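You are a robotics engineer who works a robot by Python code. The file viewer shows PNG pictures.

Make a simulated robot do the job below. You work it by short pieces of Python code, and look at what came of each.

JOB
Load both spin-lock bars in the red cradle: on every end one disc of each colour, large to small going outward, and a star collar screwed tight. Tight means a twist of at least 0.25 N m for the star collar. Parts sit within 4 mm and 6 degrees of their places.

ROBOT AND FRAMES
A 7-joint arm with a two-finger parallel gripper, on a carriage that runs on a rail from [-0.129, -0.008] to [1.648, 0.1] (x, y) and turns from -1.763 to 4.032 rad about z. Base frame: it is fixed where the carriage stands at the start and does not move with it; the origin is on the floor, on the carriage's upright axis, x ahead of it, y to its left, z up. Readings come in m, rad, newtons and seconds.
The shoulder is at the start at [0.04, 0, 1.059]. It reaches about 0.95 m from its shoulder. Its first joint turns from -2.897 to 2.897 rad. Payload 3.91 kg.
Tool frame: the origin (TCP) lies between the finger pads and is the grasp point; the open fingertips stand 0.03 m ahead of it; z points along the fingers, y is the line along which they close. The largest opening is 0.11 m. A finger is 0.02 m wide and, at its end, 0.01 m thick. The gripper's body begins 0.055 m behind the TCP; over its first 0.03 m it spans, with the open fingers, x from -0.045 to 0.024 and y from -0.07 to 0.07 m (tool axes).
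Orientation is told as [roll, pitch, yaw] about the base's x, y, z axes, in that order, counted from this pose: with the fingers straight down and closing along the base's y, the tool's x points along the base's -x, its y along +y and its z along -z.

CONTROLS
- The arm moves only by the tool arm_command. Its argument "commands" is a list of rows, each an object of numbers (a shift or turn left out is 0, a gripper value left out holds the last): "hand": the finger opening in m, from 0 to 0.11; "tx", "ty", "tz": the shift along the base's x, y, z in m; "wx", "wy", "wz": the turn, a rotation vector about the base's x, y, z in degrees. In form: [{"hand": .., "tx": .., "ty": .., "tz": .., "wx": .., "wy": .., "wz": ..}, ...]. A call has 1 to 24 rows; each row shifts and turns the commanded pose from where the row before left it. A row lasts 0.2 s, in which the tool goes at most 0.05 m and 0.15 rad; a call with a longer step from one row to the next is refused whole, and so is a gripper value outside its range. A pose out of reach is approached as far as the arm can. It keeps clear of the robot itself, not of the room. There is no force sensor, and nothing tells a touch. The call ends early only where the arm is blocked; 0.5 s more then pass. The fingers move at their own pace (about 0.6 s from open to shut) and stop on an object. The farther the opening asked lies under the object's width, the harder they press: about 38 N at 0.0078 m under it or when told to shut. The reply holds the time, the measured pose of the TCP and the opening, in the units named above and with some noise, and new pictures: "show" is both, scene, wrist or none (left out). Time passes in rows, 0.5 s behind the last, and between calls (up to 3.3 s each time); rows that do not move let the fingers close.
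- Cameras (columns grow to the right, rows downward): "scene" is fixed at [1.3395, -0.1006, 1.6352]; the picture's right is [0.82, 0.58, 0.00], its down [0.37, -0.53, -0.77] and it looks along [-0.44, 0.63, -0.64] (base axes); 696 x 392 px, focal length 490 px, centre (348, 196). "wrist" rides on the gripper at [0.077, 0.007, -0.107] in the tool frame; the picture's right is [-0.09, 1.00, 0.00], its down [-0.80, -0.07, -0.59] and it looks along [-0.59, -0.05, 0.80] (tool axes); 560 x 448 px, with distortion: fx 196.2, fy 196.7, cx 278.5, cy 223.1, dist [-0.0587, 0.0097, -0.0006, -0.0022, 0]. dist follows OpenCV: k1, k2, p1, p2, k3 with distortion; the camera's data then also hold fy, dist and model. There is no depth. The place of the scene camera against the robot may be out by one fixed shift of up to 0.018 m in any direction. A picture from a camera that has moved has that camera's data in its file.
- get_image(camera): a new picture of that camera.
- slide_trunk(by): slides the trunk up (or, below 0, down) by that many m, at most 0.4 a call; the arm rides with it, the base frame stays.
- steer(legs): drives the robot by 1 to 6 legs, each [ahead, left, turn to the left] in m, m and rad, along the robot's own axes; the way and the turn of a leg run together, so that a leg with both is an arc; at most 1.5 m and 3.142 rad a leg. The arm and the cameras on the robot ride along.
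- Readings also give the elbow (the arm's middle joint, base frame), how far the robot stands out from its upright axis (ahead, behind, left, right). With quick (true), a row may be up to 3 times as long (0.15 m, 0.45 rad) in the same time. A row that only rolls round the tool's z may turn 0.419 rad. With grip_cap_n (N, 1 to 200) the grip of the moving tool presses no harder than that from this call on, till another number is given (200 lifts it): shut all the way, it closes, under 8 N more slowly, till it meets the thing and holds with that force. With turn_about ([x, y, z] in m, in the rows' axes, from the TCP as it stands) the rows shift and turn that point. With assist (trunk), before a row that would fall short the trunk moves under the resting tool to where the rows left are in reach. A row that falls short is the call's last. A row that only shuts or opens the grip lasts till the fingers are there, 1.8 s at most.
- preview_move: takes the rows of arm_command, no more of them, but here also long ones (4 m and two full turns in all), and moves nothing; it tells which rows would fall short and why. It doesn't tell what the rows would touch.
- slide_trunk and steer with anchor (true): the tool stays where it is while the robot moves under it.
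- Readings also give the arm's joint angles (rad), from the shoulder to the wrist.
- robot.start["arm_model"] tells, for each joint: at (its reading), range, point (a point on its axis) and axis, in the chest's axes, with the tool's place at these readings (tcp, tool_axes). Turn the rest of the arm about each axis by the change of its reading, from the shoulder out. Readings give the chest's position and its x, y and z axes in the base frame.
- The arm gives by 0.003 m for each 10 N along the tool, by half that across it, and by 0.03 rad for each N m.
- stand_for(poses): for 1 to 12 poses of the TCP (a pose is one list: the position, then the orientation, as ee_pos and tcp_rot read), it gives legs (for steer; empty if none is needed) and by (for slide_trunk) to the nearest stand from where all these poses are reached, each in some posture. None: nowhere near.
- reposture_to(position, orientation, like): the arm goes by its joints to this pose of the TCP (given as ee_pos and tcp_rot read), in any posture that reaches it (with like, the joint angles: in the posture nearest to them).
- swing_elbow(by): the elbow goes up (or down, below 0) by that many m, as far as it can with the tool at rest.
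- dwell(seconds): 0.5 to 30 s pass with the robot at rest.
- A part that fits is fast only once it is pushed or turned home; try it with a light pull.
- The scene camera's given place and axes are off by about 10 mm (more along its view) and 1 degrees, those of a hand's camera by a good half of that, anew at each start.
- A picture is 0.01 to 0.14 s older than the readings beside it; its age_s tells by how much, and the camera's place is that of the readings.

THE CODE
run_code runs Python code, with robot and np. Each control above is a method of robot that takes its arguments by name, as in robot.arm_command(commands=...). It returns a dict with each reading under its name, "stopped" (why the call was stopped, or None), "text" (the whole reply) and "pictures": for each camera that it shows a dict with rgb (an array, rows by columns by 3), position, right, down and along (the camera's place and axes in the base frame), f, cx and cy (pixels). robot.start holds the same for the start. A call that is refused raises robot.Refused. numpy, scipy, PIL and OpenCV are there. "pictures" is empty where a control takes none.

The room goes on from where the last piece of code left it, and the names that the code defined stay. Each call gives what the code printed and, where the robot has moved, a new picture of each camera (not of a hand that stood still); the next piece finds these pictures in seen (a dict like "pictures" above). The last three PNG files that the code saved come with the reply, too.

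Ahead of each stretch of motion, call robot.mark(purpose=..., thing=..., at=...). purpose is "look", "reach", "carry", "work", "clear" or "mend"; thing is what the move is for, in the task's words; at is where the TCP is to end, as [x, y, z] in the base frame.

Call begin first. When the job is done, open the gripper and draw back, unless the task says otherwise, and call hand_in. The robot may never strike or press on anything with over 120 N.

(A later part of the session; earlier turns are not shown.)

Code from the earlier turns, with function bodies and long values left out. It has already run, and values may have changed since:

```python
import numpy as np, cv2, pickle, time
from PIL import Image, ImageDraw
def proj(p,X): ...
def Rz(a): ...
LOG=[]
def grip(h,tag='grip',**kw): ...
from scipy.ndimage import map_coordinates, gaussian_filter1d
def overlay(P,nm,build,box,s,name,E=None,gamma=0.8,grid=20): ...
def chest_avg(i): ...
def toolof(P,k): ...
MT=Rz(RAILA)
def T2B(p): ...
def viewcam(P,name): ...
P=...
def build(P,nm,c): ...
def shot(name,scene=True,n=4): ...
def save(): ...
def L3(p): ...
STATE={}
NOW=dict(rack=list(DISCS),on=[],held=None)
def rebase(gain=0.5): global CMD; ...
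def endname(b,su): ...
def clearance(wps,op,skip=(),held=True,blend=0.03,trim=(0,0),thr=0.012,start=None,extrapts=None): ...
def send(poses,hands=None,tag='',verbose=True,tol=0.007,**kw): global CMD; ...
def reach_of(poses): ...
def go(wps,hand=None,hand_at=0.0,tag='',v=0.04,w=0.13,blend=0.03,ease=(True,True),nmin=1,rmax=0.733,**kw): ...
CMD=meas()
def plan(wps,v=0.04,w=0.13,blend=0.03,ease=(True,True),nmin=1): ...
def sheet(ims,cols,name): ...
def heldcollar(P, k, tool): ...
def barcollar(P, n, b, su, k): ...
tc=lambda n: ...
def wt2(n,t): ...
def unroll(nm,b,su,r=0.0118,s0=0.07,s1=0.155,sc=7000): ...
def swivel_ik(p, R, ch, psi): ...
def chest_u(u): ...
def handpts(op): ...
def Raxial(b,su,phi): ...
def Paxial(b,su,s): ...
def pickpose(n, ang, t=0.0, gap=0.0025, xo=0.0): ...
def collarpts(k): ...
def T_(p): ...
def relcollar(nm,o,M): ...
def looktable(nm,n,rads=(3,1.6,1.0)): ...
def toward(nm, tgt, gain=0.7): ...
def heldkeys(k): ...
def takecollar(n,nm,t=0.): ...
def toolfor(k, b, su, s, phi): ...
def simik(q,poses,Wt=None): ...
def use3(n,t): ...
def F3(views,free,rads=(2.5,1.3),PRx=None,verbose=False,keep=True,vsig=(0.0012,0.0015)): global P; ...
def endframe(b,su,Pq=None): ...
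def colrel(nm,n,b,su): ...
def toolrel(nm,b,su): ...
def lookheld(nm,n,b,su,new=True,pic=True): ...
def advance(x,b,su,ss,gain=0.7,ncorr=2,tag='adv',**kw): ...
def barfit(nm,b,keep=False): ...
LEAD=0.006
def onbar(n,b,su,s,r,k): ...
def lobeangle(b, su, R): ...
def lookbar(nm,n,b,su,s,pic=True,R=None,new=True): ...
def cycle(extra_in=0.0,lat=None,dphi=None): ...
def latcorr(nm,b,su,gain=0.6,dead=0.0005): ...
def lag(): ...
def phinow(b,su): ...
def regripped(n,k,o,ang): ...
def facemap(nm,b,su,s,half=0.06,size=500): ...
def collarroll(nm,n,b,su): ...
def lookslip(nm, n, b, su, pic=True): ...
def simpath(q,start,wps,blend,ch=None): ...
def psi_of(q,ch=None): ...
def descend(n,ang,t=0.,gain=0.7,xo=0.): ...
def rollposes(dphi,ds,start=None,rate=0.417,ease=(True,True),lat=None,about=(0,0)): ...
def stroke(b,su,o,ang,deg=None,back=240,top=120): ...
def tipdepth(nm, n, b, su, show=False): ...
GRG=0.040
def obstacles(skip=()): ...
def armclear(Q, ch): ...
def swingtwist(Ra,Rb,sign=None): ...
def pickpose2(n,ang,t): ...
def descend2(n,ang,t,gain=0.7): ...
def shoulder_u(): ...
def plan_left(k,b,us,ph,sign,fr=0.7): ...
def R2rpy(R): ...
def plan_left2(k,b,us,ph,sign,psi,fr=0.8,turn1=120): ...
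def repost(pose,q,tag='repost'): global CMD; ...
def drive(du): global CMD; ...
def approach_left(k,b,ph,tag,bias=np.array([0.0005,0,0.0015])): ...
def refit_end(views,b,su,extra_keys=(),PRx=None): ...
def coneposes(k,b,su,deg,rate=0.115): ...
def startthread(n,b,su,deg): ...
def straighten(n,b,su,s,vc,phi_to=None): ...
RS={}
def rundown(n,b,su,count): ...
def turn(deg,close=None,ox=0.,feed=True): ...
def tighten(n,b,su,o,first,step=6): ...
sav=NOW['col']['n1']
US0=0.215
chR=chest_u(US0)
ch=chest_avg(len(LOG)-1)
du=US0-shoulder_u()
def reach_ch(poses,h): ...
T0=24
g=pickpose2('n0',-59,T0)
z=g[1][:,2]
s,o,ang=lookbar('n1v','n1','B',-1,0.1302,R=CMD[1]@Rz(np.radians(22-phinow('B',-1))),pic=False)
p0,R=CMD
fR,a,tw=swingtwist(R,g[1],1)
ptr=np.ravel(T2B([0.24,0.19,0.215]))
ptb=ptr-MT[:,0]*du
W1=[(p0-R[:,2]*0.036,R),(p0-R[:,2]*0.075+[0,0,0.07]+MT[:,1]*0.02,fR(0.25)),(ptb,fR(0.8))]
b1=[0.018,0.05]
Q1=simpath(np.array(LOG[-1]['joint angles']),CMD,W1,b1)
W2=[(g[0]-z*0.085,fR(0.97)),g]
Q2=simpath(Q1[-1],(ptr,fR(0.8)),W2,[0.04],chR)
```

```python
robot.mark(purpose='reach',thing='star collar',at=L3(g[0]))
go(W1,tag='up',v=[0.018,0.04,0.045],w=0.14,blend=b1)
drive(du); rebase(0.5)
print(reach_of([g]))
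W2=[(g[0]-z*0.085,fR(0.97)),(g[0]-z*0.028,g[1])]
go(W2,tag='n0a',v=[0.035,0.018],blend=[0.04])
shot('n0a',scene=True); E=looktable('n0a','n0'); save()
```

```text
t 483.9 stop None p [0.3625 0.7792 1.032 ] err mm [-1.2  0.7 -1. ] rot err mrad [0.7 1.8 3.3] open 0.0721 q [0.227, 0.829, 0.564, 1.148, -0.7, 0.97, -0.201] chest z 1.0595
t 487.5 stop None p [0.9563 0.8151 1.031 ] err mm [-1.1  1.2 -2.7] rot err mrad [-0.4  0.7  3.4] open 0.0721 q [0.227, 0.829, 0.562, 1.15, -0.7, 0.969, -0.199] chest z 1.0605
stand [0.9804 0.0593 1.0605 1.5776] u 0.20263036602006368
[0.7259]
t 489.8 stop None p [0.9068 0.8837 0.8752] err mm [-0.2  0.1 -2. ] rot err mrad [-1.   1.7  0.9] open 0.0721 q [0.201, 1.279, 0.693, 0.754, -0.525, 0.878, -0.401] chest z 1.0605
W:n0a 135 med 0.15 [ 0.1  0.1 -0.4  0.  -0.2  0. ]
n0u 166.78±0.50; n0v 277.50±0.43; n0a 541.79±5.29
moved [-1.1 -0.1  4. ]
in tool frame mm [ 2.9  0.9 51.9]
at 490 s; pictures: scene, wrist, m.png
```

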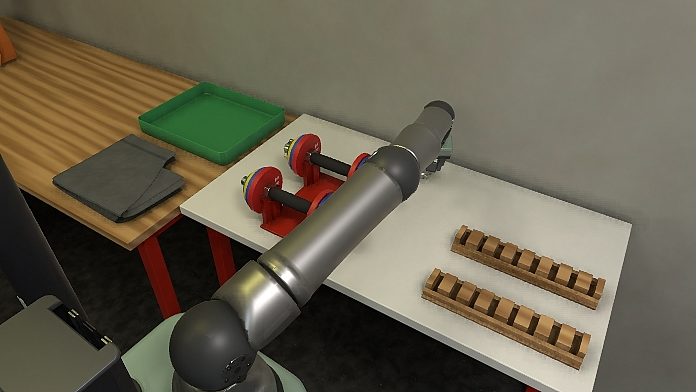

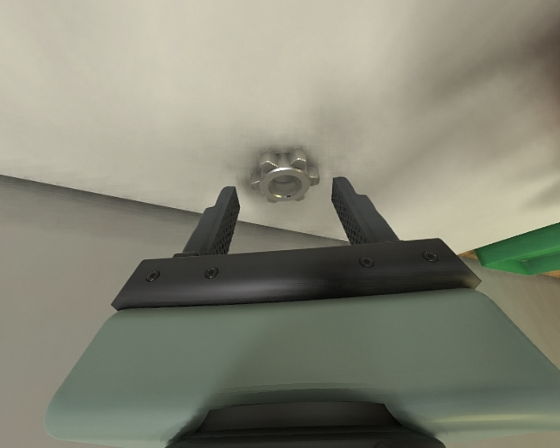

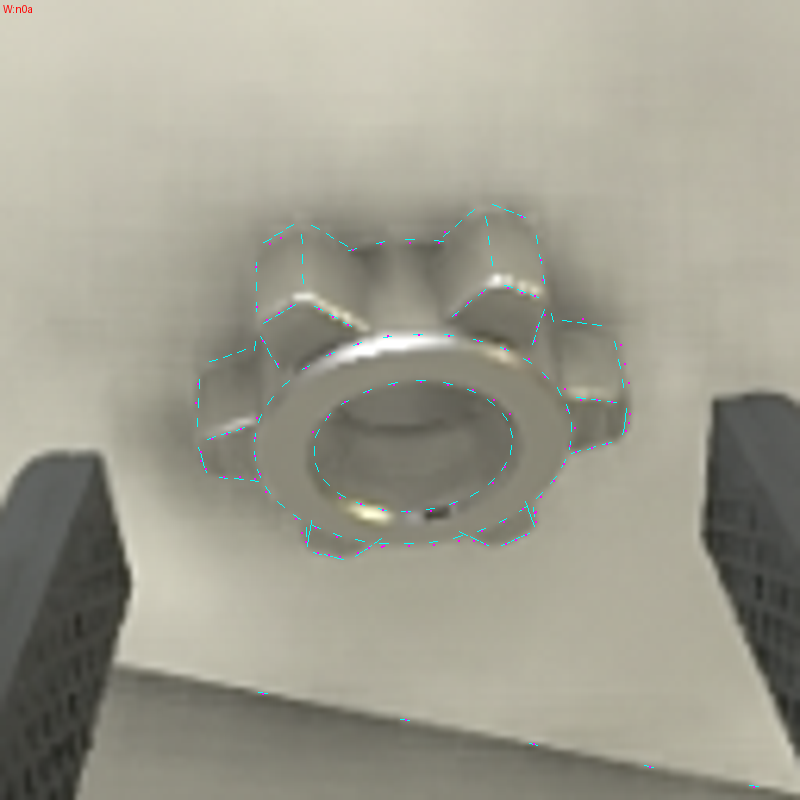

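```python
E=descend2('n0',-59,T0,gain=0.6)
```

```text
t 491.2 stop None p [0.9007 0.8935 0.8519] err mm [ 1.1  0.8 -1.1] rot err mrad [-0.4  0.4 -4.5] open 0.072 q [0.159, 1.354, 0.686, 0.646, -0.524, 0.894, -0.426] chest z 1.0605
W:n0b 135 med 0.23 [-0.   0.  -0.8 -0.  -0.1  0. ]
n0u 167.17±0.51; n0v 277.76±0.46; n0a 537.70±4.91
moved [ 0.4  0.3 -4.1]
in tool frame mm [ 3.7  0.9 25.5]
lowest finger corner over table mm 1.6
at 491 s; pictures: scene, wrist, m.png
```

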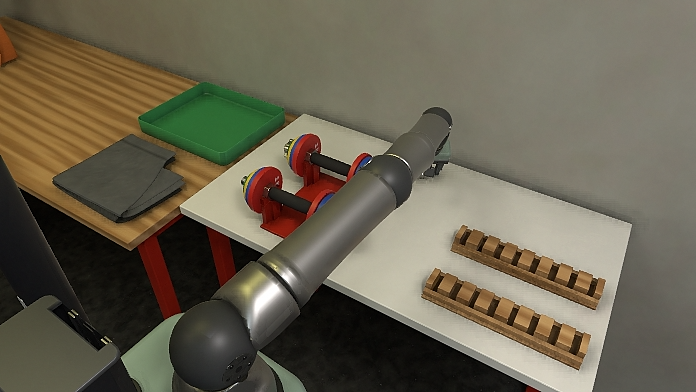

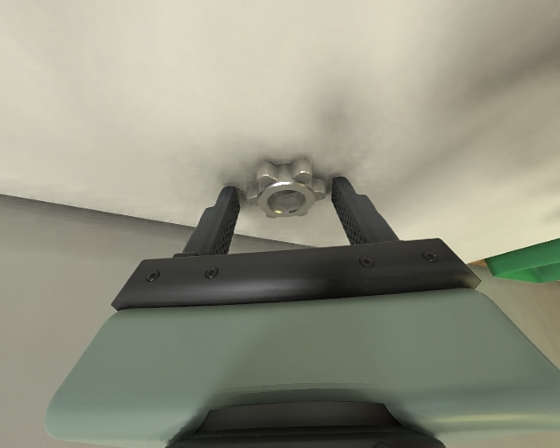

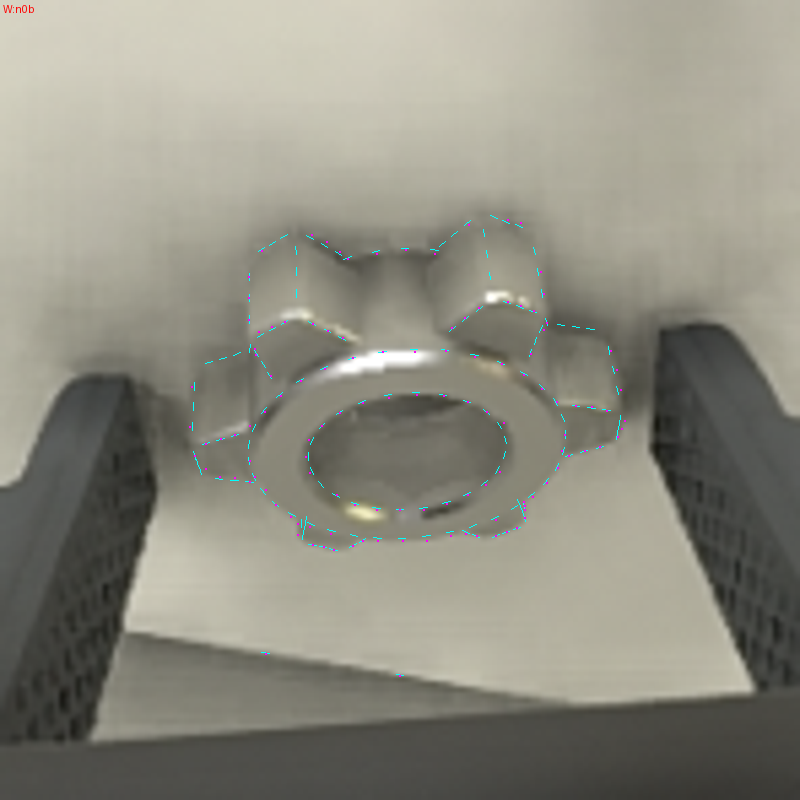

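```python
takecollar('n0','n0b',T0); k='hn0'
assert 0.0565<LOG[-1]['opening']<0.0585
rebase(0.5)
outs=[]
for psi in (0.1,0.25): outs.append(plan_left2(k,'F',-0.38,-45,-1,psi,turn1=105)); print()
```

```text
t 491.8 stop None p [0.9006 0.8936 0.8519] err mm [ 1.   0.9 -1.1] rot err mrad [0.1 0.6 3. ] open 0.0573 q [0.159, 1.356, 0.688, 0.644, -0.524, 0.895, -0.433] chest z 1.0605
W:n0c 139 med 0.26 [ 0.  -0.1 -0.4 -0.1 -0.1 -0. ]
hn00 4.31±0.25; hn01 0.01±0.08; hn02 24.58±0.41; hn0x -0.36±4.27; hn0t 422.24±4.61; hn0r -5.97±4.89
swing 92 twist -102 du -0.583
joint path [array([181., 240., 155.]), array([201., 171., 154.]), array([246.,  96., 166.]), array([303.,  12., 191.]), array([359., -80., 225.])]
q lift [ 0.18  1.1   0.66  0.81 -0.57  1.04 -0.44] carry [ 0.11  0.46  0.22  1.91 -1.05  1.37 -1.18] pre [ 0.05  0.88  0.12  1.82 -1.24  1.5  -1.23] psi 0.09 reach 0.725135321773412
[] [(54.4, 'finger', 'n2', 2.29), (62.0, 'finger', 'barB', 2.51), (66.2, 'finger', 'K3', 1.85)]
[(43.0, 'part', 'F1', 0.54), (43.4, 'part', 'F6', 0.77), (49.6, 'part', 'F7', 0.85)]
[(18.7, 'part', 'barF', 2.99), (19.6, 'finger', 'barF', 2.99)]
stroke end [ 0.02  0.78  0.04  2.27 -1.97  1.35  0.99] psi 0.03 max q6 1.49 [(25.0, 'finger', 'F4', 4.03)]
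coaxial start [-0.07  0.96 -0.02  1.99 -1.56  1.56 -2.29] psi -0.02
coaxial end [-0.09  0.96 -0.04  1.99 -1.55  1.54  1.89] psi -0.03 430.7 [(9.2, 'cam', 'lefttable', 4.0), (17.2, 'body', 'table', 0.84), (20.8, 'cam', 'table', 4.0), (22.6, 'wrist', 'lefttable', 3.0)]

swing 92 twist -102 du -0.583
joint path [array([181., 240., 155.]), array([212., 168., 158.]), array([258.,  89., 170.]), array([310.,   6., 192.]), array([359., -80., 225.])]
q lift [ 0.18  1.1   0.66  0.81 -0.57  1.04 -0.44] carry [ 0.35  0.5   0.53  1.91 -1.15  1.48 -1.12] pre [ 0.24  0.91  0.36  1.82 -1.35  1.65 -1.19] psi 0.29 reach 0.725135321773412
[] []
[(43.0, 'part', 'F1', 0.54), (43.4, 'part', 'F6', 0.77), (49.6, 'part', 'F7', 0.85)]
[(18.7, 'part', 'barF', 2.99), (19.6, 'finger', 'barF', 2.99)]
stroke end [ 0.29  0.82  0.33  2.27 -2.05  1.54  0.91] psi 0.25 max q6 1.65 [(25.0, 'finger', 'F4', 4.03)]
coaxial start [ 0.09  0.97  0.17  1.99 -1.64  1.7  -2.3 ] psi 0.15
coaxial end [ 0.19  0.99  0.29  1.99 -1.7   1.79  1.88] psi 0.26 422.1 [(9.2, 'cam', 'lefttable', 4.0), (17.2, 'body', 'table', 0.84), (20.8, 'cam', 'table', 4.0), (22.6, 'wrist', 'lefttable', 3.0)]
at 492 s; pictures: scene, wrist, m.png
```

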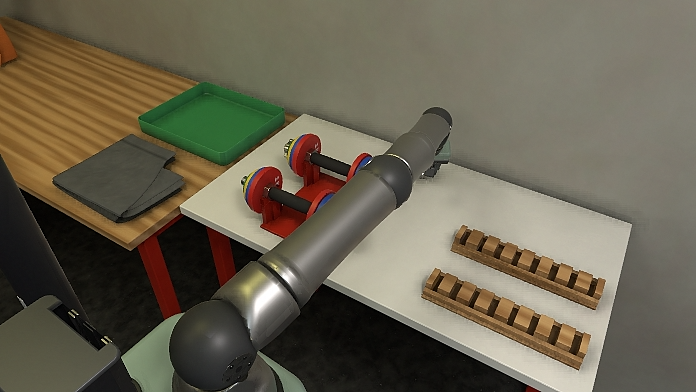

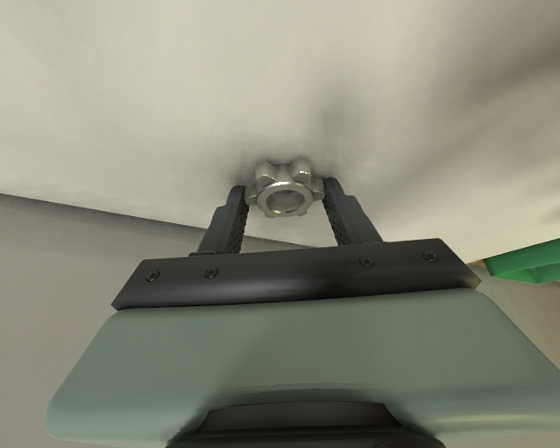

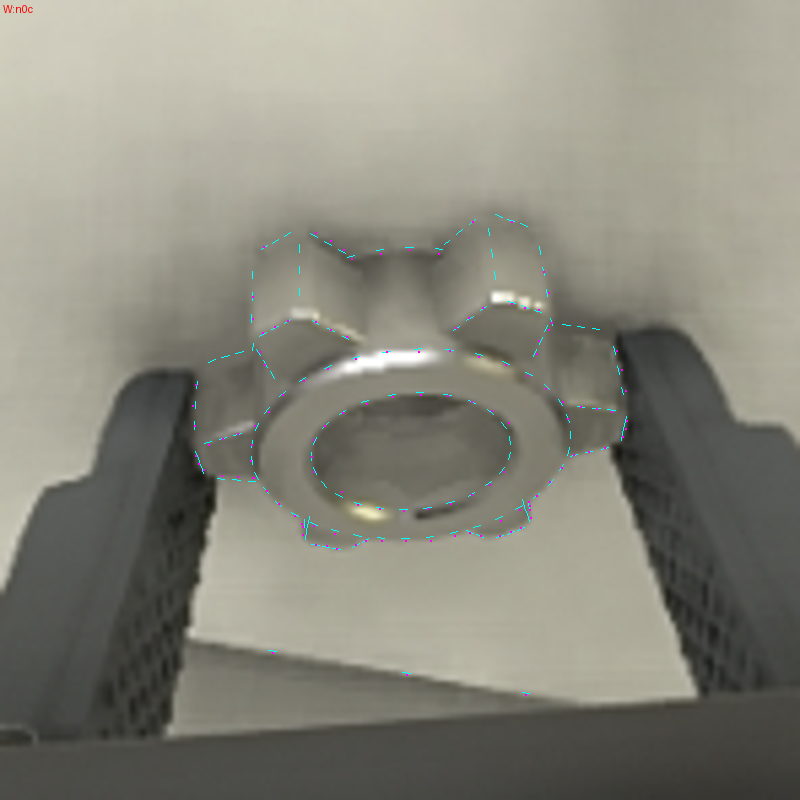

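```python
du,W1,b1,carry,qc,W2,b2=outs[0]
robot.mark(purpose='carry',thing='star collar to the '+endname('F',-1),at=L3(toolfor(k,'F',-1,0.153,np.radians(-45))[0]))
go(W1,tag='lift',v=[0.025,0.035],blend=b1,rmax=0.737)
repost(carry,qc)
x,ax=lookheld('n0t','n0','F',-1,pic=False); assert x[2]>0.115 and abs(P['hn0t']-0.422)<0.05
drive(du)
shot('n0u',scene=True)
x,ax=lookheld('n0u','n0','F',-1,new=False,pic=False)
overlay(P,'W:n0u',build,(100,0,460,270),3,'m.png',grid=0); save()
```

```text
t 493.5 stop None p [0.9139 0.8655 0.9696] err mm [ 1.4  4.1 -3.5] rot err mrad [-1.1 -2.8  3.2] open 0.0573 q [0.188, 1.121, 0.695, 0.792, -0.611, 1.056, -0.438] chest z 1.0621
t 496.9 stop None p [1.1078 0.5541 1.0429] err mm [-1.   0.9 -0.1] rot err mrad [-0.6  4.   1.9] open 0.0573 q [0.096, 0.452, 0.213, 1.911, -1.047, 1.363, -1.187] chest z 1.0602
t: 496.9
ee_pos: [1.1077, 0.5534, 1.0419]
tcp_rot: [0.543, 0.845, -2.605]
opening: 0.0573
joint angles: [0.096, 0.452, 0.213, 1.911, -1.047, 1.363, -1.187]
elbow: [0.9891, 0.298, 1.3868]
trunk travel left (down, up): [-0.505, 0.085]
robot x, y, heading: [0.9853, 0.0619, 1.575]
stands out: [0.577, 0.
n0t collar s,v,z mm [-379.9    1.7  128.6] axis mrad [ 26. 211.] in hand [  4.5   0.   24.6   1.1 423.5  -8.5] vc [-0.3 -0.4 -0.2 -0.2  0.2 -0.1] open 0.0573
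t 500.3 stop None p [0.5292 0.5184 1.043 ] err mm [-0.   0.1  0.6] rot err mrad [-0.9  4.4  0.1] open 0.0573 q [0.098, 0.452, 0.211, 1.909, -1.047, 1.363, -1.189] chest z 1.0602
stand [0.3986 0.0252 1.0602 1.5719] u -0.3799391131852877
n0u collar s,v,z mm [200.6   1.7 127.4] axis mrad [ 32. 210.] in hand [  4.6  -0.   24.4  -0.3 422.7 -12.5] vc [-1.1 -0.5 -1.6  0.  -1.   2.4] open 0.0573
at 500 s; pictures: scene, wrist, m.png
```

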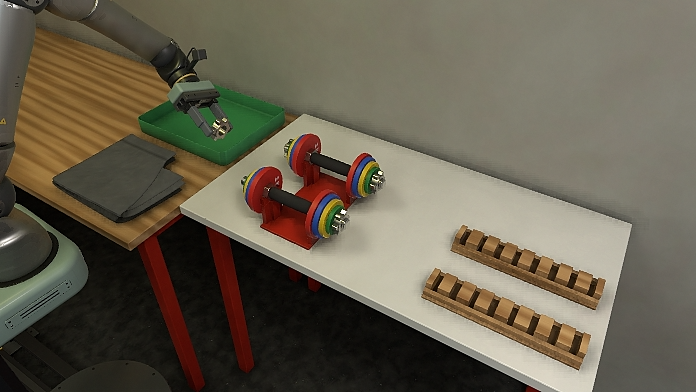

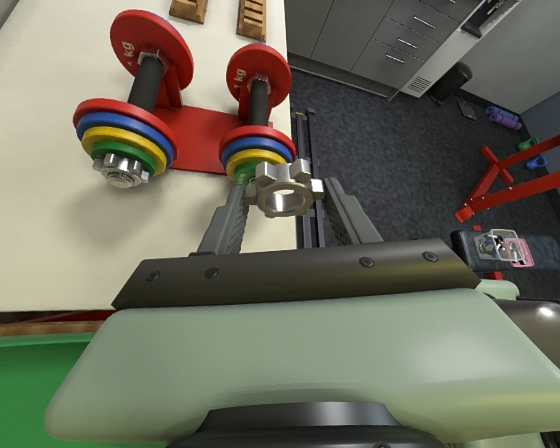

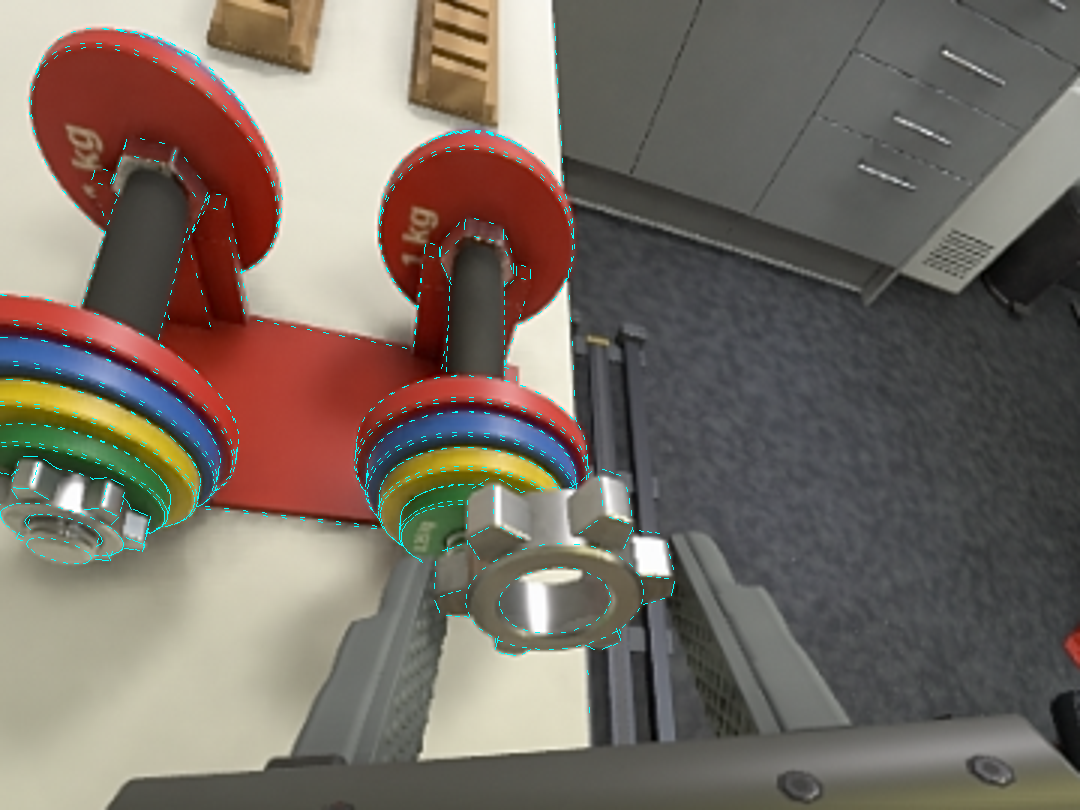

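```python
approach_left('hn0','F',-45,'n0d',bias=np.array([0.0008,0.0003,0.0018]))
shot('n0d',scene=False)
for i,vv in enumerate((-0.001,-0.0004,-0.0016)): P['v_n0d_%d'%i]=vv
x,ax=lookheld('n0d','n0','F',-1,new=False,pic=False)
E=refit_end(['n0u','n0d'],'F',-1)
x,ax=lookheld('n0d','n0','F',-1,new=False)
```

```text
[(16.3, 'part', 'barF', 2.99), (17.8, 'finger', 'barF', 2.99)]
t 502.5 stop None p [0.563  0.5191 0.9098] err mm [-0.7 -0.9  0.3] rot err mrad [ 2.   1.6 -1.8] open 0.0573 q [0.03, 0.866, 0.099, 1.831, -1.225, 1.485, -1.237] chest z 1.0602
n0d collar s,v,z mm [164.4  -0.4   0.6] axis mrad [ 3. -1.] in hand [  4.4  -0.1  24.5  -4.3 423.5 -18.7] vc [-0.5  0.4 -1.3 -0.6  0.9  0.7] open 0.0573
{'F6': array([-80.8,  -0.1,  -0.9,  -0.7,  -5. ]), 'F7': array([-93.6,   0.2,  -0.8,  -1.4,   3.2]), 'F5': array([-105.7,   -0.1,   -1. ,   -2.3,    2. ]), 'F4': array([-116.2,   -0. ,   -0.9,   -4.4,   -1.9])} bar [-0.11  0.48  0.51  1.4  -0.16]
n0d collar s,v,z mm [164.3  -0.3   0.6] axis mrad [4. 0.] in hand [  4.4  -0.1  24.6  -4.3 423.1 -20. ] vc [-0.9  0.1 -0.9  0.1  1.3  1.3] open 0.0573
at 503 s; pictures: scene, wrist, m.png
```

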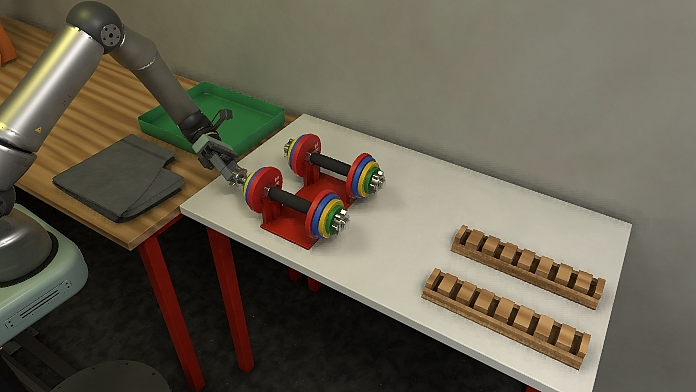

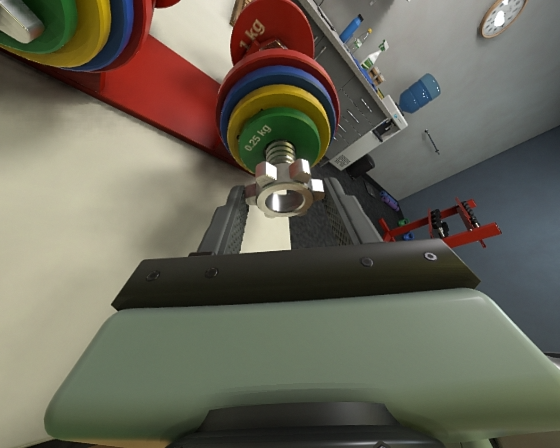

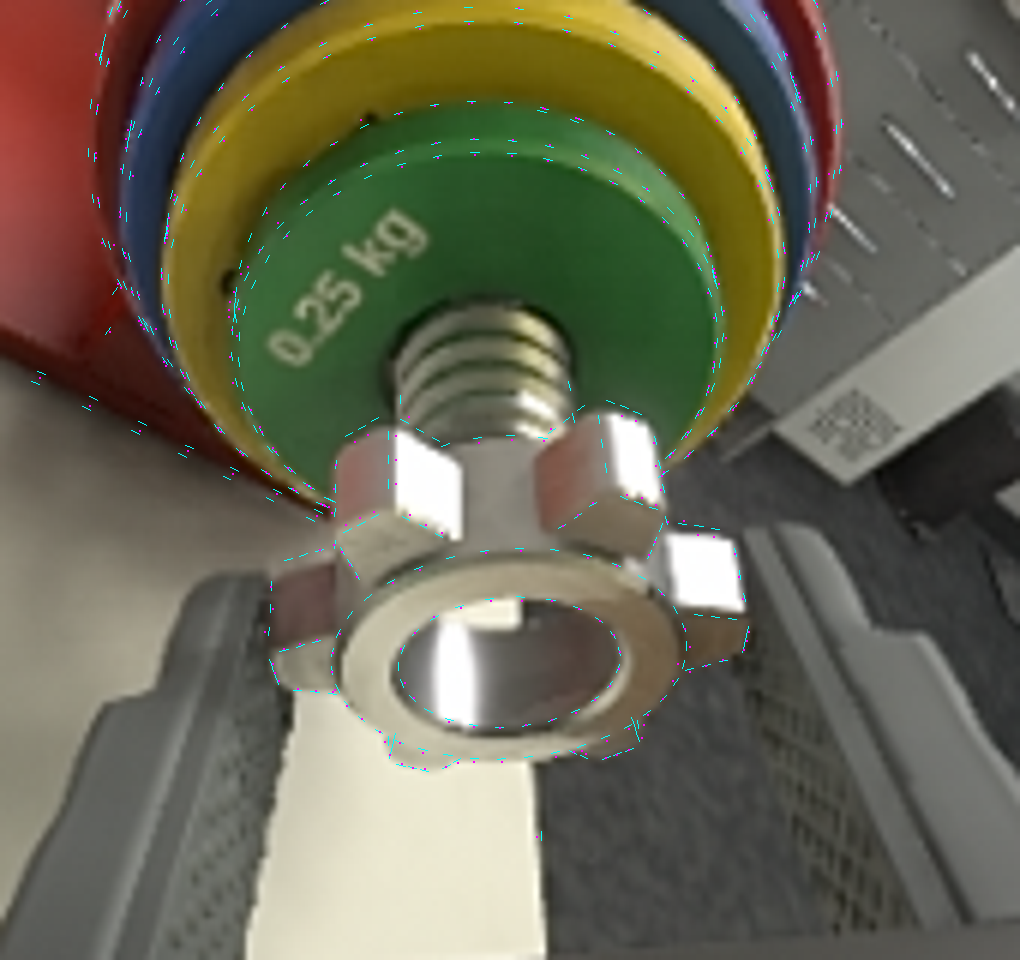

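```python
def seedvc(nm,src):
    for i in range(6): P['v_%s_%d'%(nm,i)]=P['v_%s_%d'%(src,i)]
advance(x,'F',-1,[0.1615,0.1595,0.158],gain=0.7)
seedvc('n0f','n0d'); x,ax=lookheld('n0f','n0','F',-1)
if np.hypot(x[1],x[2])<0.0016:
    advance(x,'F',-1,[x[0]-0.0012,0.5*(x[0]-0.0012+0.152),0.152],gain=0.7,ncorr=1)
    seedvc('n0g','n0f'); x,ax=lookheld('n0g','n0','F',-1)
```

```text
t 504.1 stop None p [0.57   0.5203 0.9098] err mm [-0.  -0.3  0.7] rot err mrad [ 2.3  2.7 -2.2] open 0.0573 q [0.038, 0.867, 0.093, 1.831, -1.234, 1.475, -1.243] chest z 1.0602
n0f collar s,v,z mm [157.3  -0.5   0.1] axis mrad [4. 1.] in hand [  4.3  -0.1  24.6  -4.1 422.9 -21.4] vc [-0.9 -0.8 -1.3  1.5  0.9  1.7] open 0.0573
t 504.9 stop None p [0.5742 0.5206 0.9094] err mm [-1.1 -0.7  0.4] rot err mrad [ 1.8  3.6 -2.3] open 0.0573 q [0.044, 0.867, 0.089, 1.829, -1.239, 1.47, -1.246] chest z 1.0596
n0g collar s,v,z mm [153.5  -0.3  -0.3] axis mrad [-2. -2.] in hand [  4.3  -0.   24.6  -4.1 430.  -22.7] vc [-1.3 -0.7 -1.3  0.9  1.5  2.2] open 0.0573
at 505 s; pictures: scene, wrist, m.png
```

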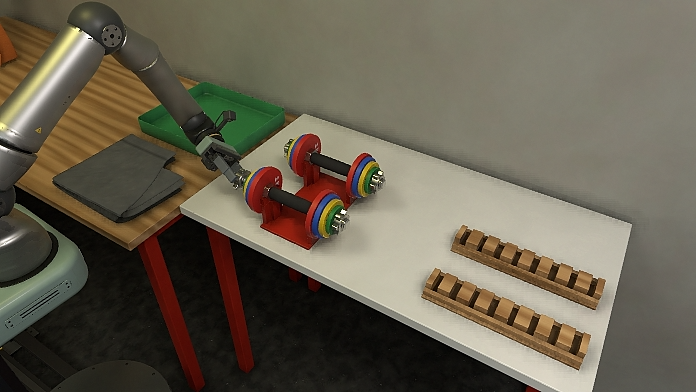

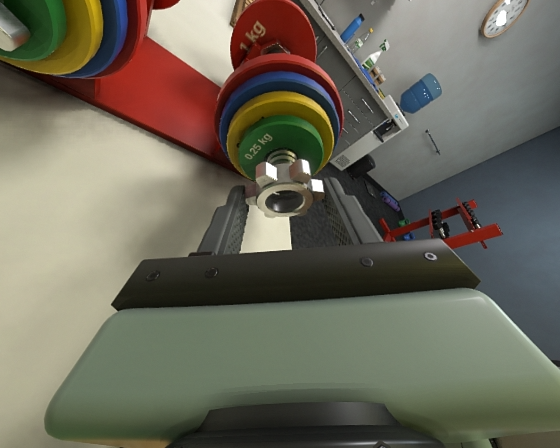

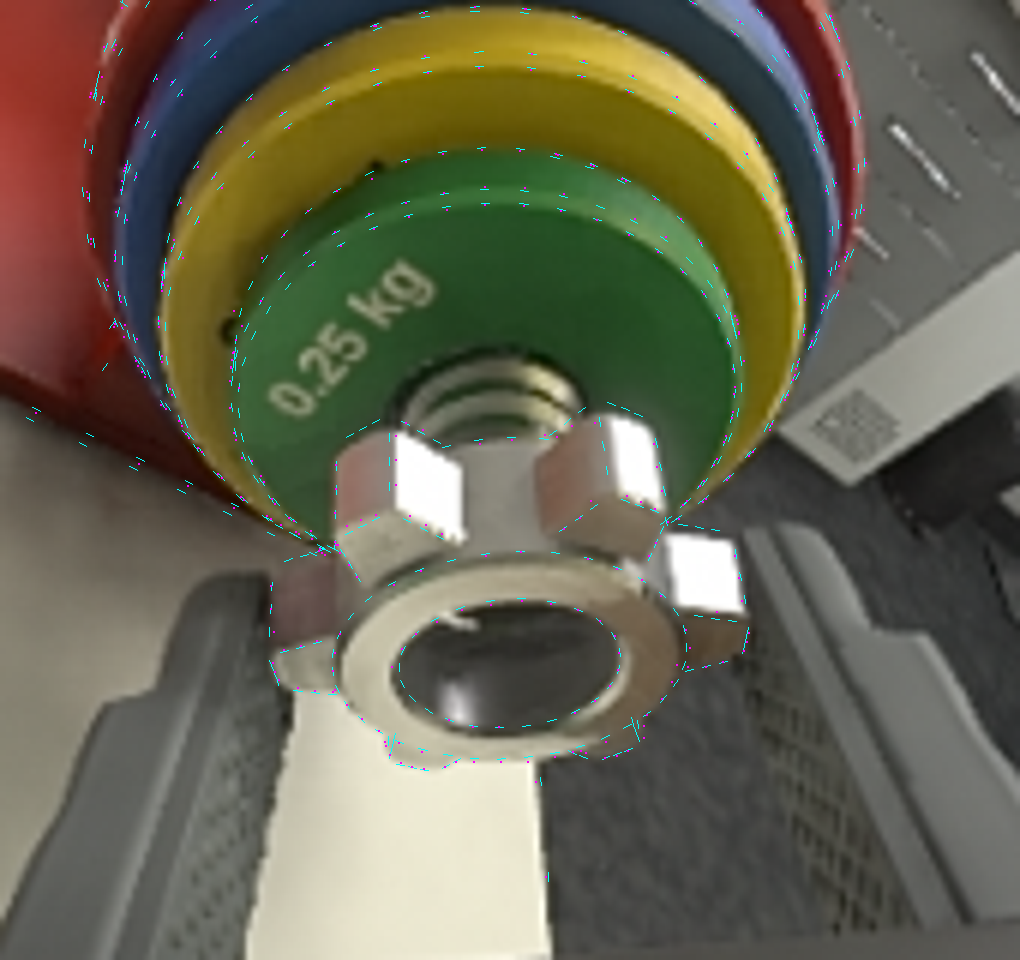

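```python
seedvc('n0j','n0g')
x,ax=startthread('n0','F',-1,105)
```

```text
t 508.8 stop None p [0.577  0.5112 0.908 ] err mm [-0.7 -0.5  0.3] rot err mrad [-0.3  1.2  6.2] open 0.0573 q [0.012, 0.771, 0.019, 2.283, -1.99, 1.337, 1.0] chest z 1.0597
rows 18 drew in mm 2.1886157254316356 axial lag 0.7016970097977309
t 509.3 stop None p [0.5765 0.5112 0.9077] err mm [ 2.8 -0.2  0. ] rot err mrad [-0.4  0.9  6.3] open 0.0573 q [0.01, 0.773, 0.021, 2.283, -1.988, 1.339, 1.0] chest z 1.0597
pull 0.004 moved along the axis mm -0.5132415580569704
n0j collar s,v,z mm [151.7   0.5  -0.5] axis mrad [ 5. -8.] in hand [  4.2   0.1  24.8   1.6 437.5 -16.4] vc [-1.3 -0.3 -1.  -1.6 -0.5 -0.3] open 0.0573
at 509 s; pictures: scene, wrist, m.png
```

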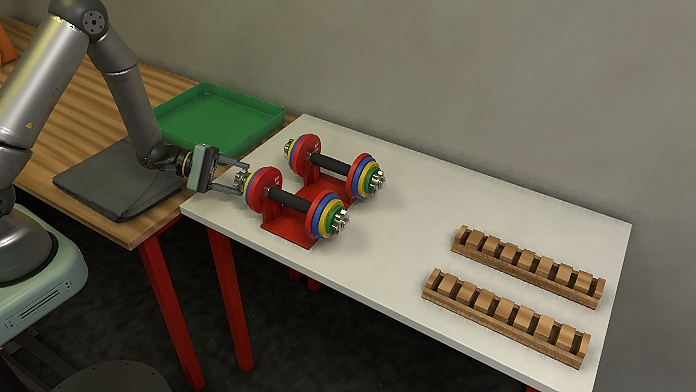

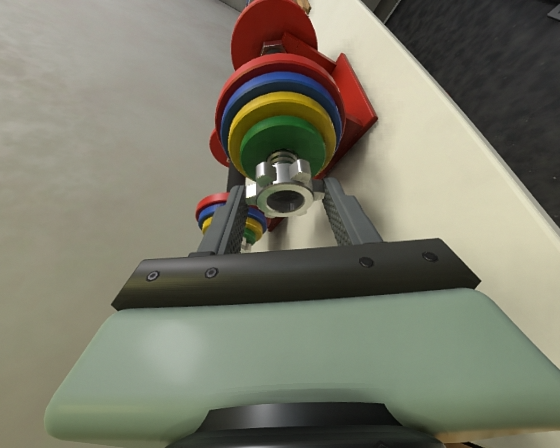

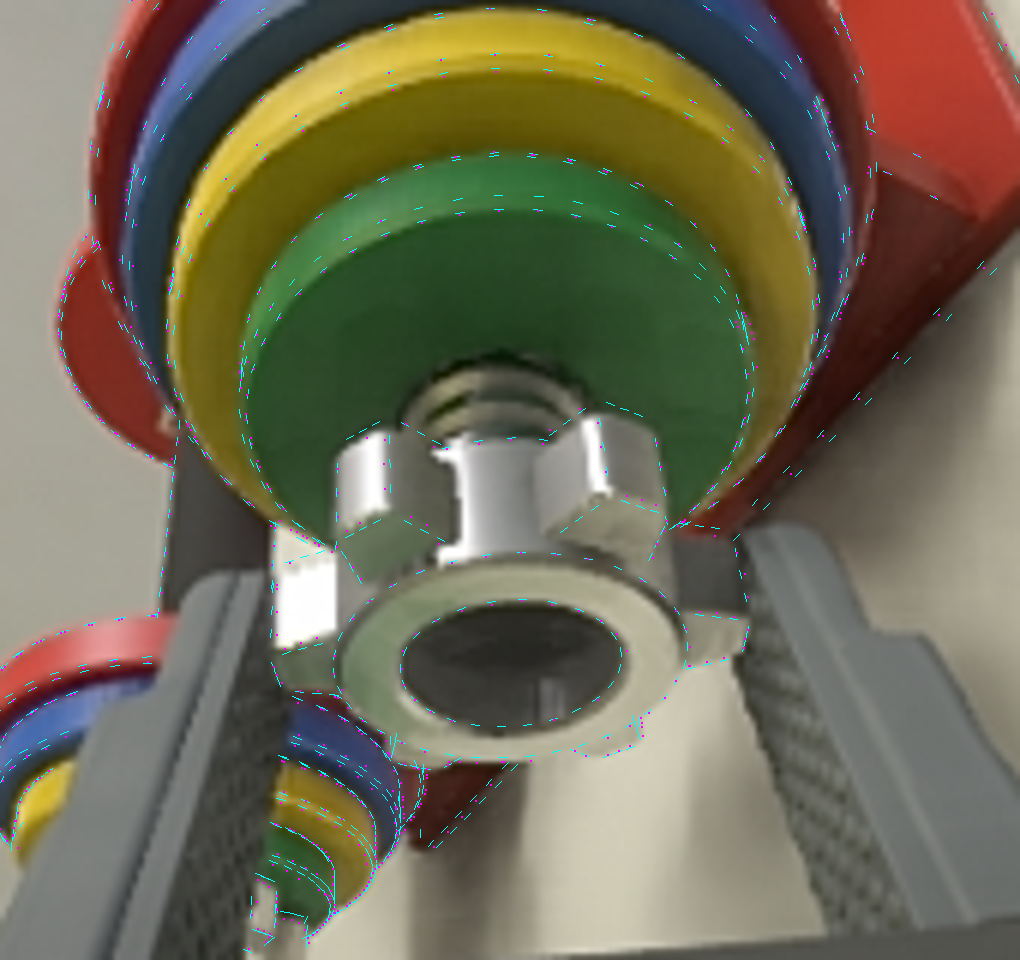

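```python
seedvc('n0k','n0j')
s,o,ang=straighten('n0','F',-1,x[0],np.array([-0.0009,-0.0005,-0.0012]))
RS['n0']=[(s,o,ang)]; assert abs(s-x[0])<0.0012
rundown('n0','F',-1,4); print(tipdepth('n0m3','n0','F',-1),tipdepth('n0m4','n0','F',-1))
```

```text
collar roll 60.85911145222411 new grip at -119.14088854777589
[(13.6, 'cam', 'lefttable', 13.0)]
t 512.8 stop None p [0.5752 0.5152 0.9058] err mm [-0.3 -1.3  0.7] rot err mrad [-0.2 -2.9 -3.1] open 0.0725 q [-0.08, 0.948, -0.023, 1.995, -1.559, 1.557, -2.279] chest z 1.0598
n0k collar s,y,z,p,q [151.8  -0.1   0.    4.2   9.5] in tool mm [ 1.8 -0.8 25.1] lobe off deg -0.6 tool [176.9  -1.3   1.5] [ 2. -4.] open 0.0725
   end of stroke lag -2.6 mrad 0.0 mm open 0.0574 q [-0.06  0.95 -0.02  1.99 -1.58  1.56  1.89]
t 519.0 stop None p [0.5797 0.5167 0.9047] err mm [-0.2 -0.9  0.4] rot err mrad [-5.5 -2.9 -5.2] open 0.0672 q [-0.073, 0.951, -0.026, 1.988, -1.566, 1.553, -2.292] chest z 1.0599
n0m1 collar s,y,z,p,q [147.6  -0.1   0.    3.5   7.7] in tool mm [ 0.3  0.2 25.2] lobe off deg -0.2 tool [172.8  -0.4  -0.1] [ 3. -4.] open 0.0672
   turned 239.1, phi now -119.4
   end of stroke lag -0.8 mrad 0.6 mm open 0.0575 q [-0.05  0.95 -0.01  1.99 -1.58  1.56  1.9 ]
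t 524.8 stop None p [0.5832 0.5181 0.9054] err mm [-1.1  0.   1.1] rot err mrad [-4.6 -1.2 -4.6] open 0.0673 q [-0.073, 0.951, -0.037, 1.984, -1.569, 1.543, -2.302] chest z 1.0584
n0m2 collar s,y,z,p,q [143.8  -0.1   0.1   1.7   8.9] in tool mm [-0.8 -0.9 24.9] lobe off deg -0.7 tool [168.7   1.2   0.4] [ 2. -2.] open 0.0673
   turned 239.4, phi now -119.8
   end of stroke lag 0.4 mrad 0.9 mm open 0.0574 q [-0.04  0.95 -0.01  1.99 -1.59  1.56  1.9 ]
t 531.0 stop None p [0.5857 0.5164 0.9053] err mm [-3.  -1.2  1.2] rot err mrad [-2.3  1.9 -5.3] open 0.0672 q [-0.065, 0.948, -0.033, 1.991, -1.576, 1.541, -2.286] chest z 1.058
n0m3 collar s,y,z,p,q [140.   -0.1   0.2   3.4   3.6] in tool mm [ 1.1  0.2 26. ] lobe off deg -0.3 tool [165.9  -1.1   0.6] [3. 1.] open 0.0672
   turned 239.8, phi now -119.3
   end of stroke lag 0.4 mrad 1.4 mm open 0.0576 q [-0.04  0.95 -0.02  1.99 -1.6   1.56  1.89]
t 537.1 stop None p [0.5915 0.5182 0.9056] err mm [-2.2 -0.3  1.7] rot err mrad [-7.1 -2.3 -3. ] open 0.0672 q [-0.065, 0.953, -0.049, 1.986, -1.587, 1.531, -2.299] chest z 1.0597
n0m4 collar s,y,z,p,q [135.7  -0.1   0.2   2.3   3.6] in tool mm [-0.3 -1.1 24.6] lobe off deg -0.4 tool [160.3   0.7   0.9] [ 0. -3.] open 0.0672
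   turned 239.3, phi now -119.7
[5.22 8.5  9.6 ] [ 5.06 13.8   9.8 ]
at 537 s; pictures: scene, wrist, m.png
```

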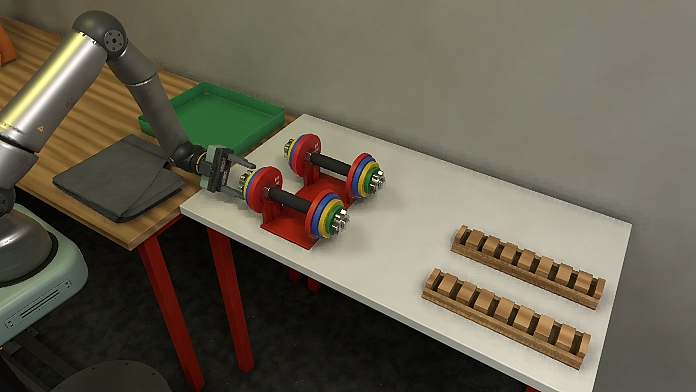

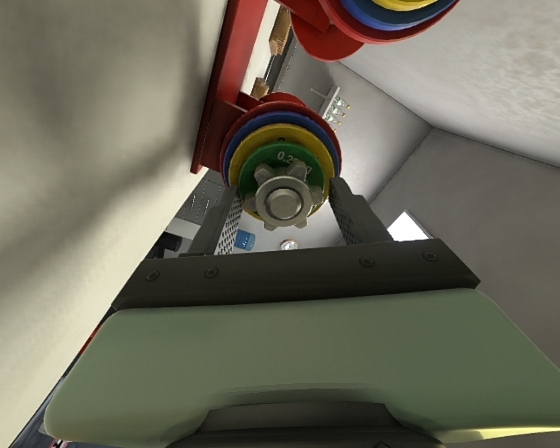

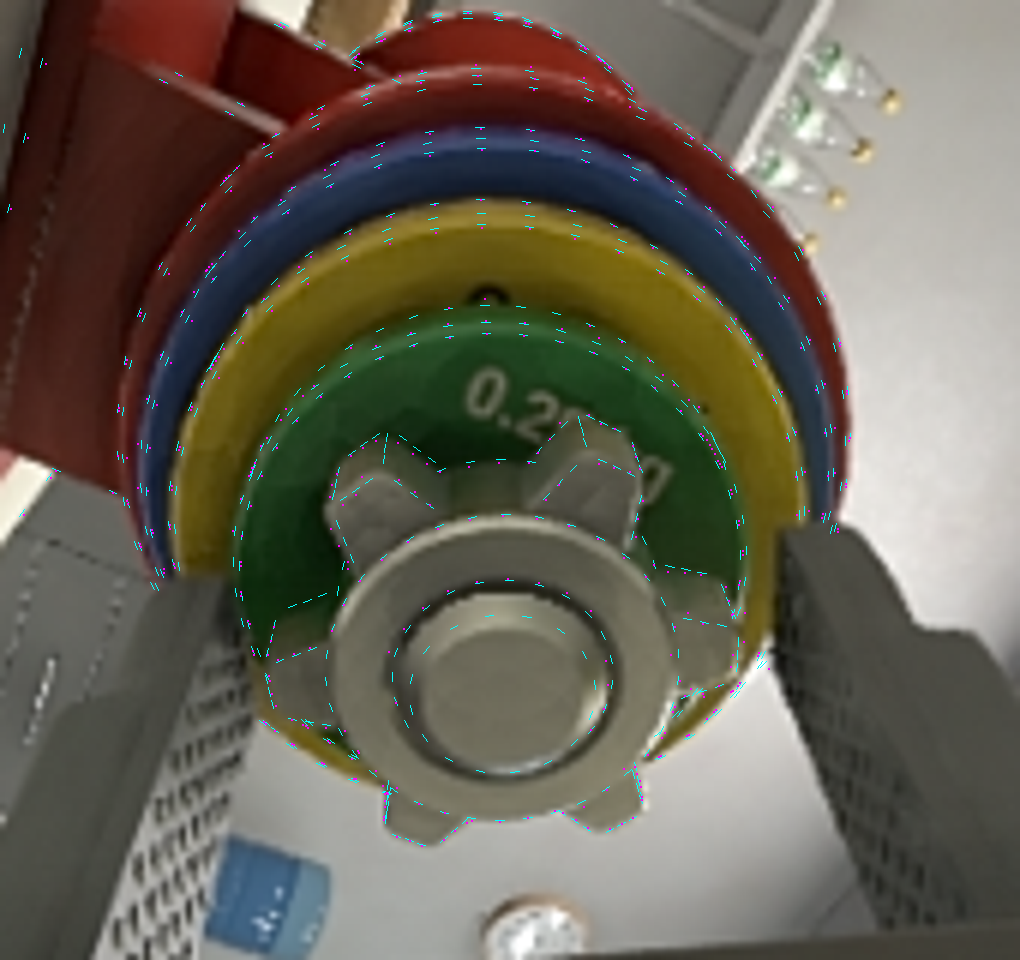

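```python
s,o,ang=RS['n0'][-1]
d=stroke('F',-1,o,ang,back=210); seedvc('n0p','n0m4')
s,o,ang=lookbar('n0p','n0','F',-1,s-LEAD*d/360,R=CMD[1]@Rz(-np.pi/6)); print(d,phinow('F',-1),collarroll('n0p','n0','F',-1),tipdepth('n0p','n0','F',-1))
def colcrop(nm,n,size=500,half=0.025):
    c=viewcam(P,'W:'+nm); st=STATE[nm]['col'][n]; oc,M=heldcollar(P,st[1],toolof(P,nm)) if st[0]=='held' else barcollar(P,n,*st[1:]); R=toolof(P,nm)[1]
    g=np.linspace(-half,half,size); A,Bv=np.meshgrid(g,-g); W=oc+M[:,0]*P['cH']/2+A[...,None]*R[:,1]+Bv[...,None]*R[:,0]; uv=proj(c,W.reshape(-1,3))
    im=map_coordinates(c['rgb'].mean(2),[uv[:,1],uv[:,0]],order=3).reshape(size,size); im=np.clip((im-np.percentile(im,2))/(np.percentile(im,97)-np.percentile(im,2)),0,1)
    I=Image.fromarray((im*255).astype(np.uint8)).convert('RGB'); d=ImageDraw.Draw(I); d.text((3,3),nm,fill=(255,0,0))
    for y in range(0,size,50): d.line([(size/2-4,y),(size/2+4,y)],fill=(255,0,0))
    return I
sheet([colcrop(a,b) for a,b in (('n1m4','n1'),('n0m4','n0'),('n1p','n1'),('n0p','n0'))],2,'m2.png')
```

```text
end of stroke lag -1.6 mrad 1.8 mm open 0.0573 q [-0.02  0.95 -0.01  1.99 -1.61  1.56  1.9 ]
t 543.0 stop None p [0.5952 0.5187 0.9055] err mm [-2.6  0.3  2. ] rot err mrad [-6.1 -2.2 -0.8] open 0.0673 q [-0.068, 0.951, -0.061, 1.986, -1.588, 1.518, -1.773] chest z 1.0593
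n0p collar s,y,z,p,q [132.6  -0.1  -0.1   5.6  -1. ] in tool mm [-0.9 -0.7 25.1] lobe off deg 30.4 tool [157.7   0.8   0.6] [-2. -2.] open 0.0673
239.71206202594834 -89.57629586319409 -120.3841951355177 [ 6.2 16.2  9.4]
at 543 s; pictures: scene, wrist, m.png, m2.png
```

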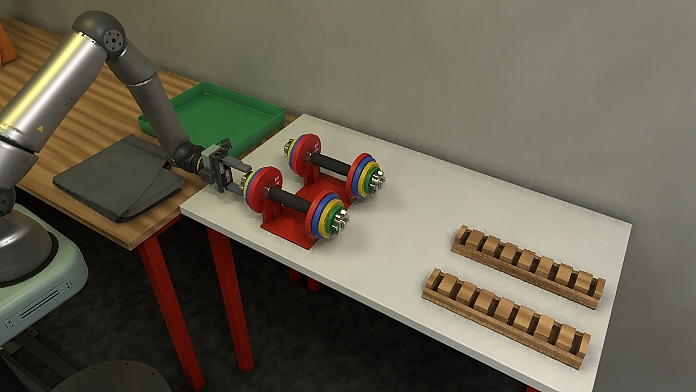

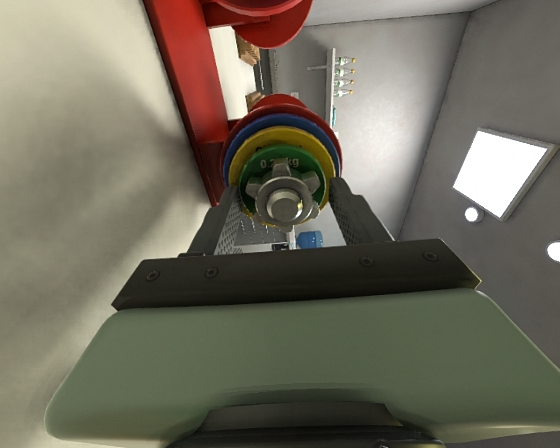

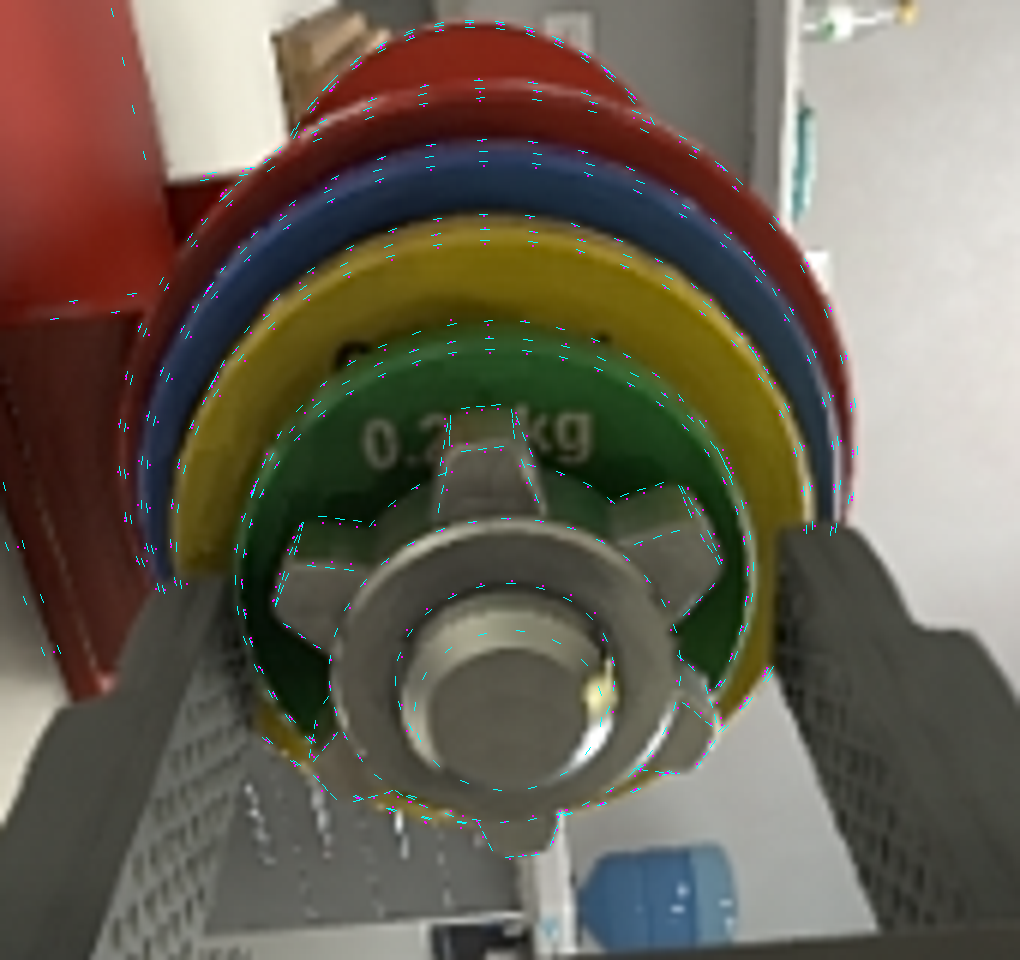

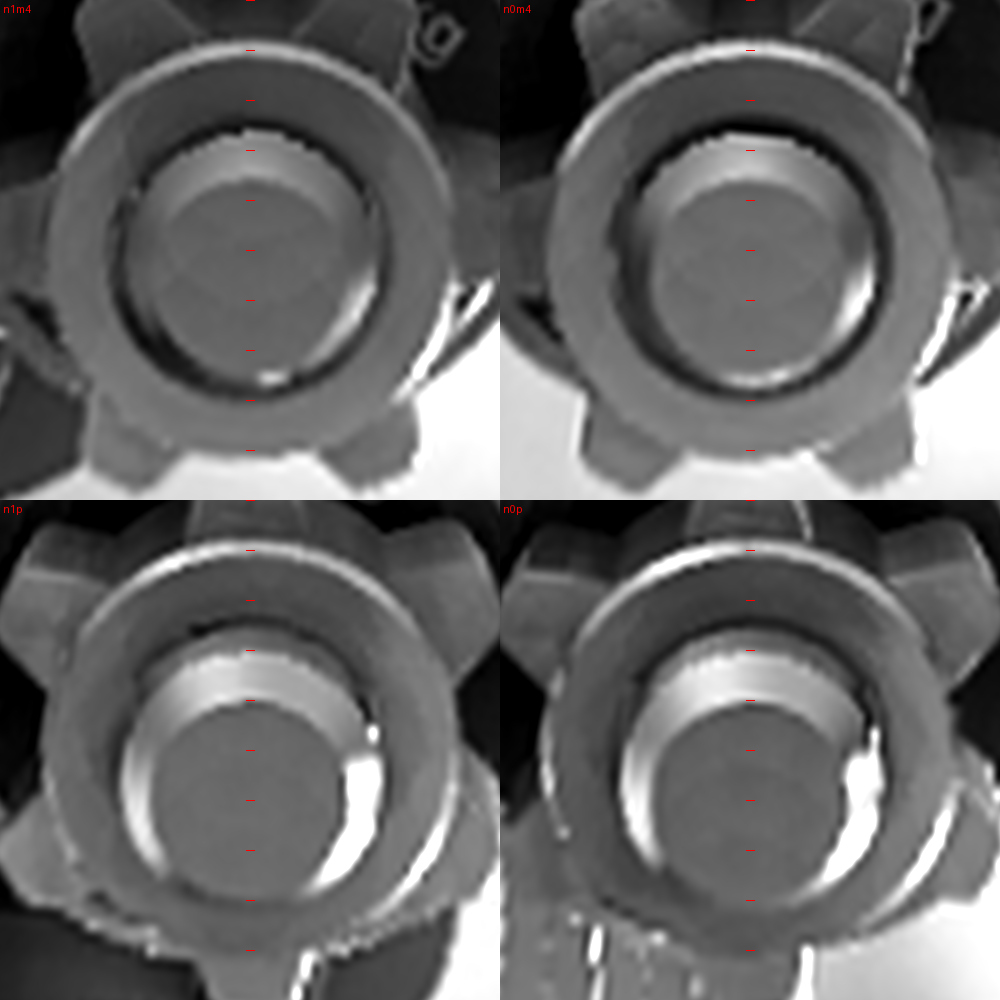

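```python
seedvc('n0q','n0p'); seedvc('n0r','n0p')
L=tighten('n0','F',-1,o,120)
```

```text
turn 120 roll lag mrad -1.0  axial lag mm 2.7 open 0.0516 q7 0.333
n0q collar s,v,z mm [129.9  -0.   -0.4] axis mrad [-5. -0.] in hand [ -1.3   0.1  24.9   0.3  -0.2 521.6] vc [-1.  -0.2 -1.7 -2.8 -1.9  0.6] open 0.0516
[ 4.74 18.3   9.4 ]
turn 6 roll lag mrad -2.6  axial lag mm 2.7 open 0.0516 q7 0.44
turn 6 roll lag mrad -1.9  axial lag mm 2.4 open 0.0516 q7 0.545
turn 6 roll lag mrad 1.5  axial lag mm 2.8 open 0.0516 q7 0.644
turn 6 roll lag mrad 12.3  axial lag mm 2.8 open 0.0517 q7 0.738
n0r collar s,v,z mm [129.2   0.4  -0.5] axis mrad [-6.  1.] in hand [ -1.    0.1  25.3   0.1  -6.8 536.1] vc [-1.1  0.3 -1.4 -1.2 -1.6 -0.3] open 0.0517
total 144 phi 54.42370413680591 collar roll 22.932451552253745 [ 4.71 18.8   9.4 ]
at 547 s; pictures: scene, wrist, m.png
```

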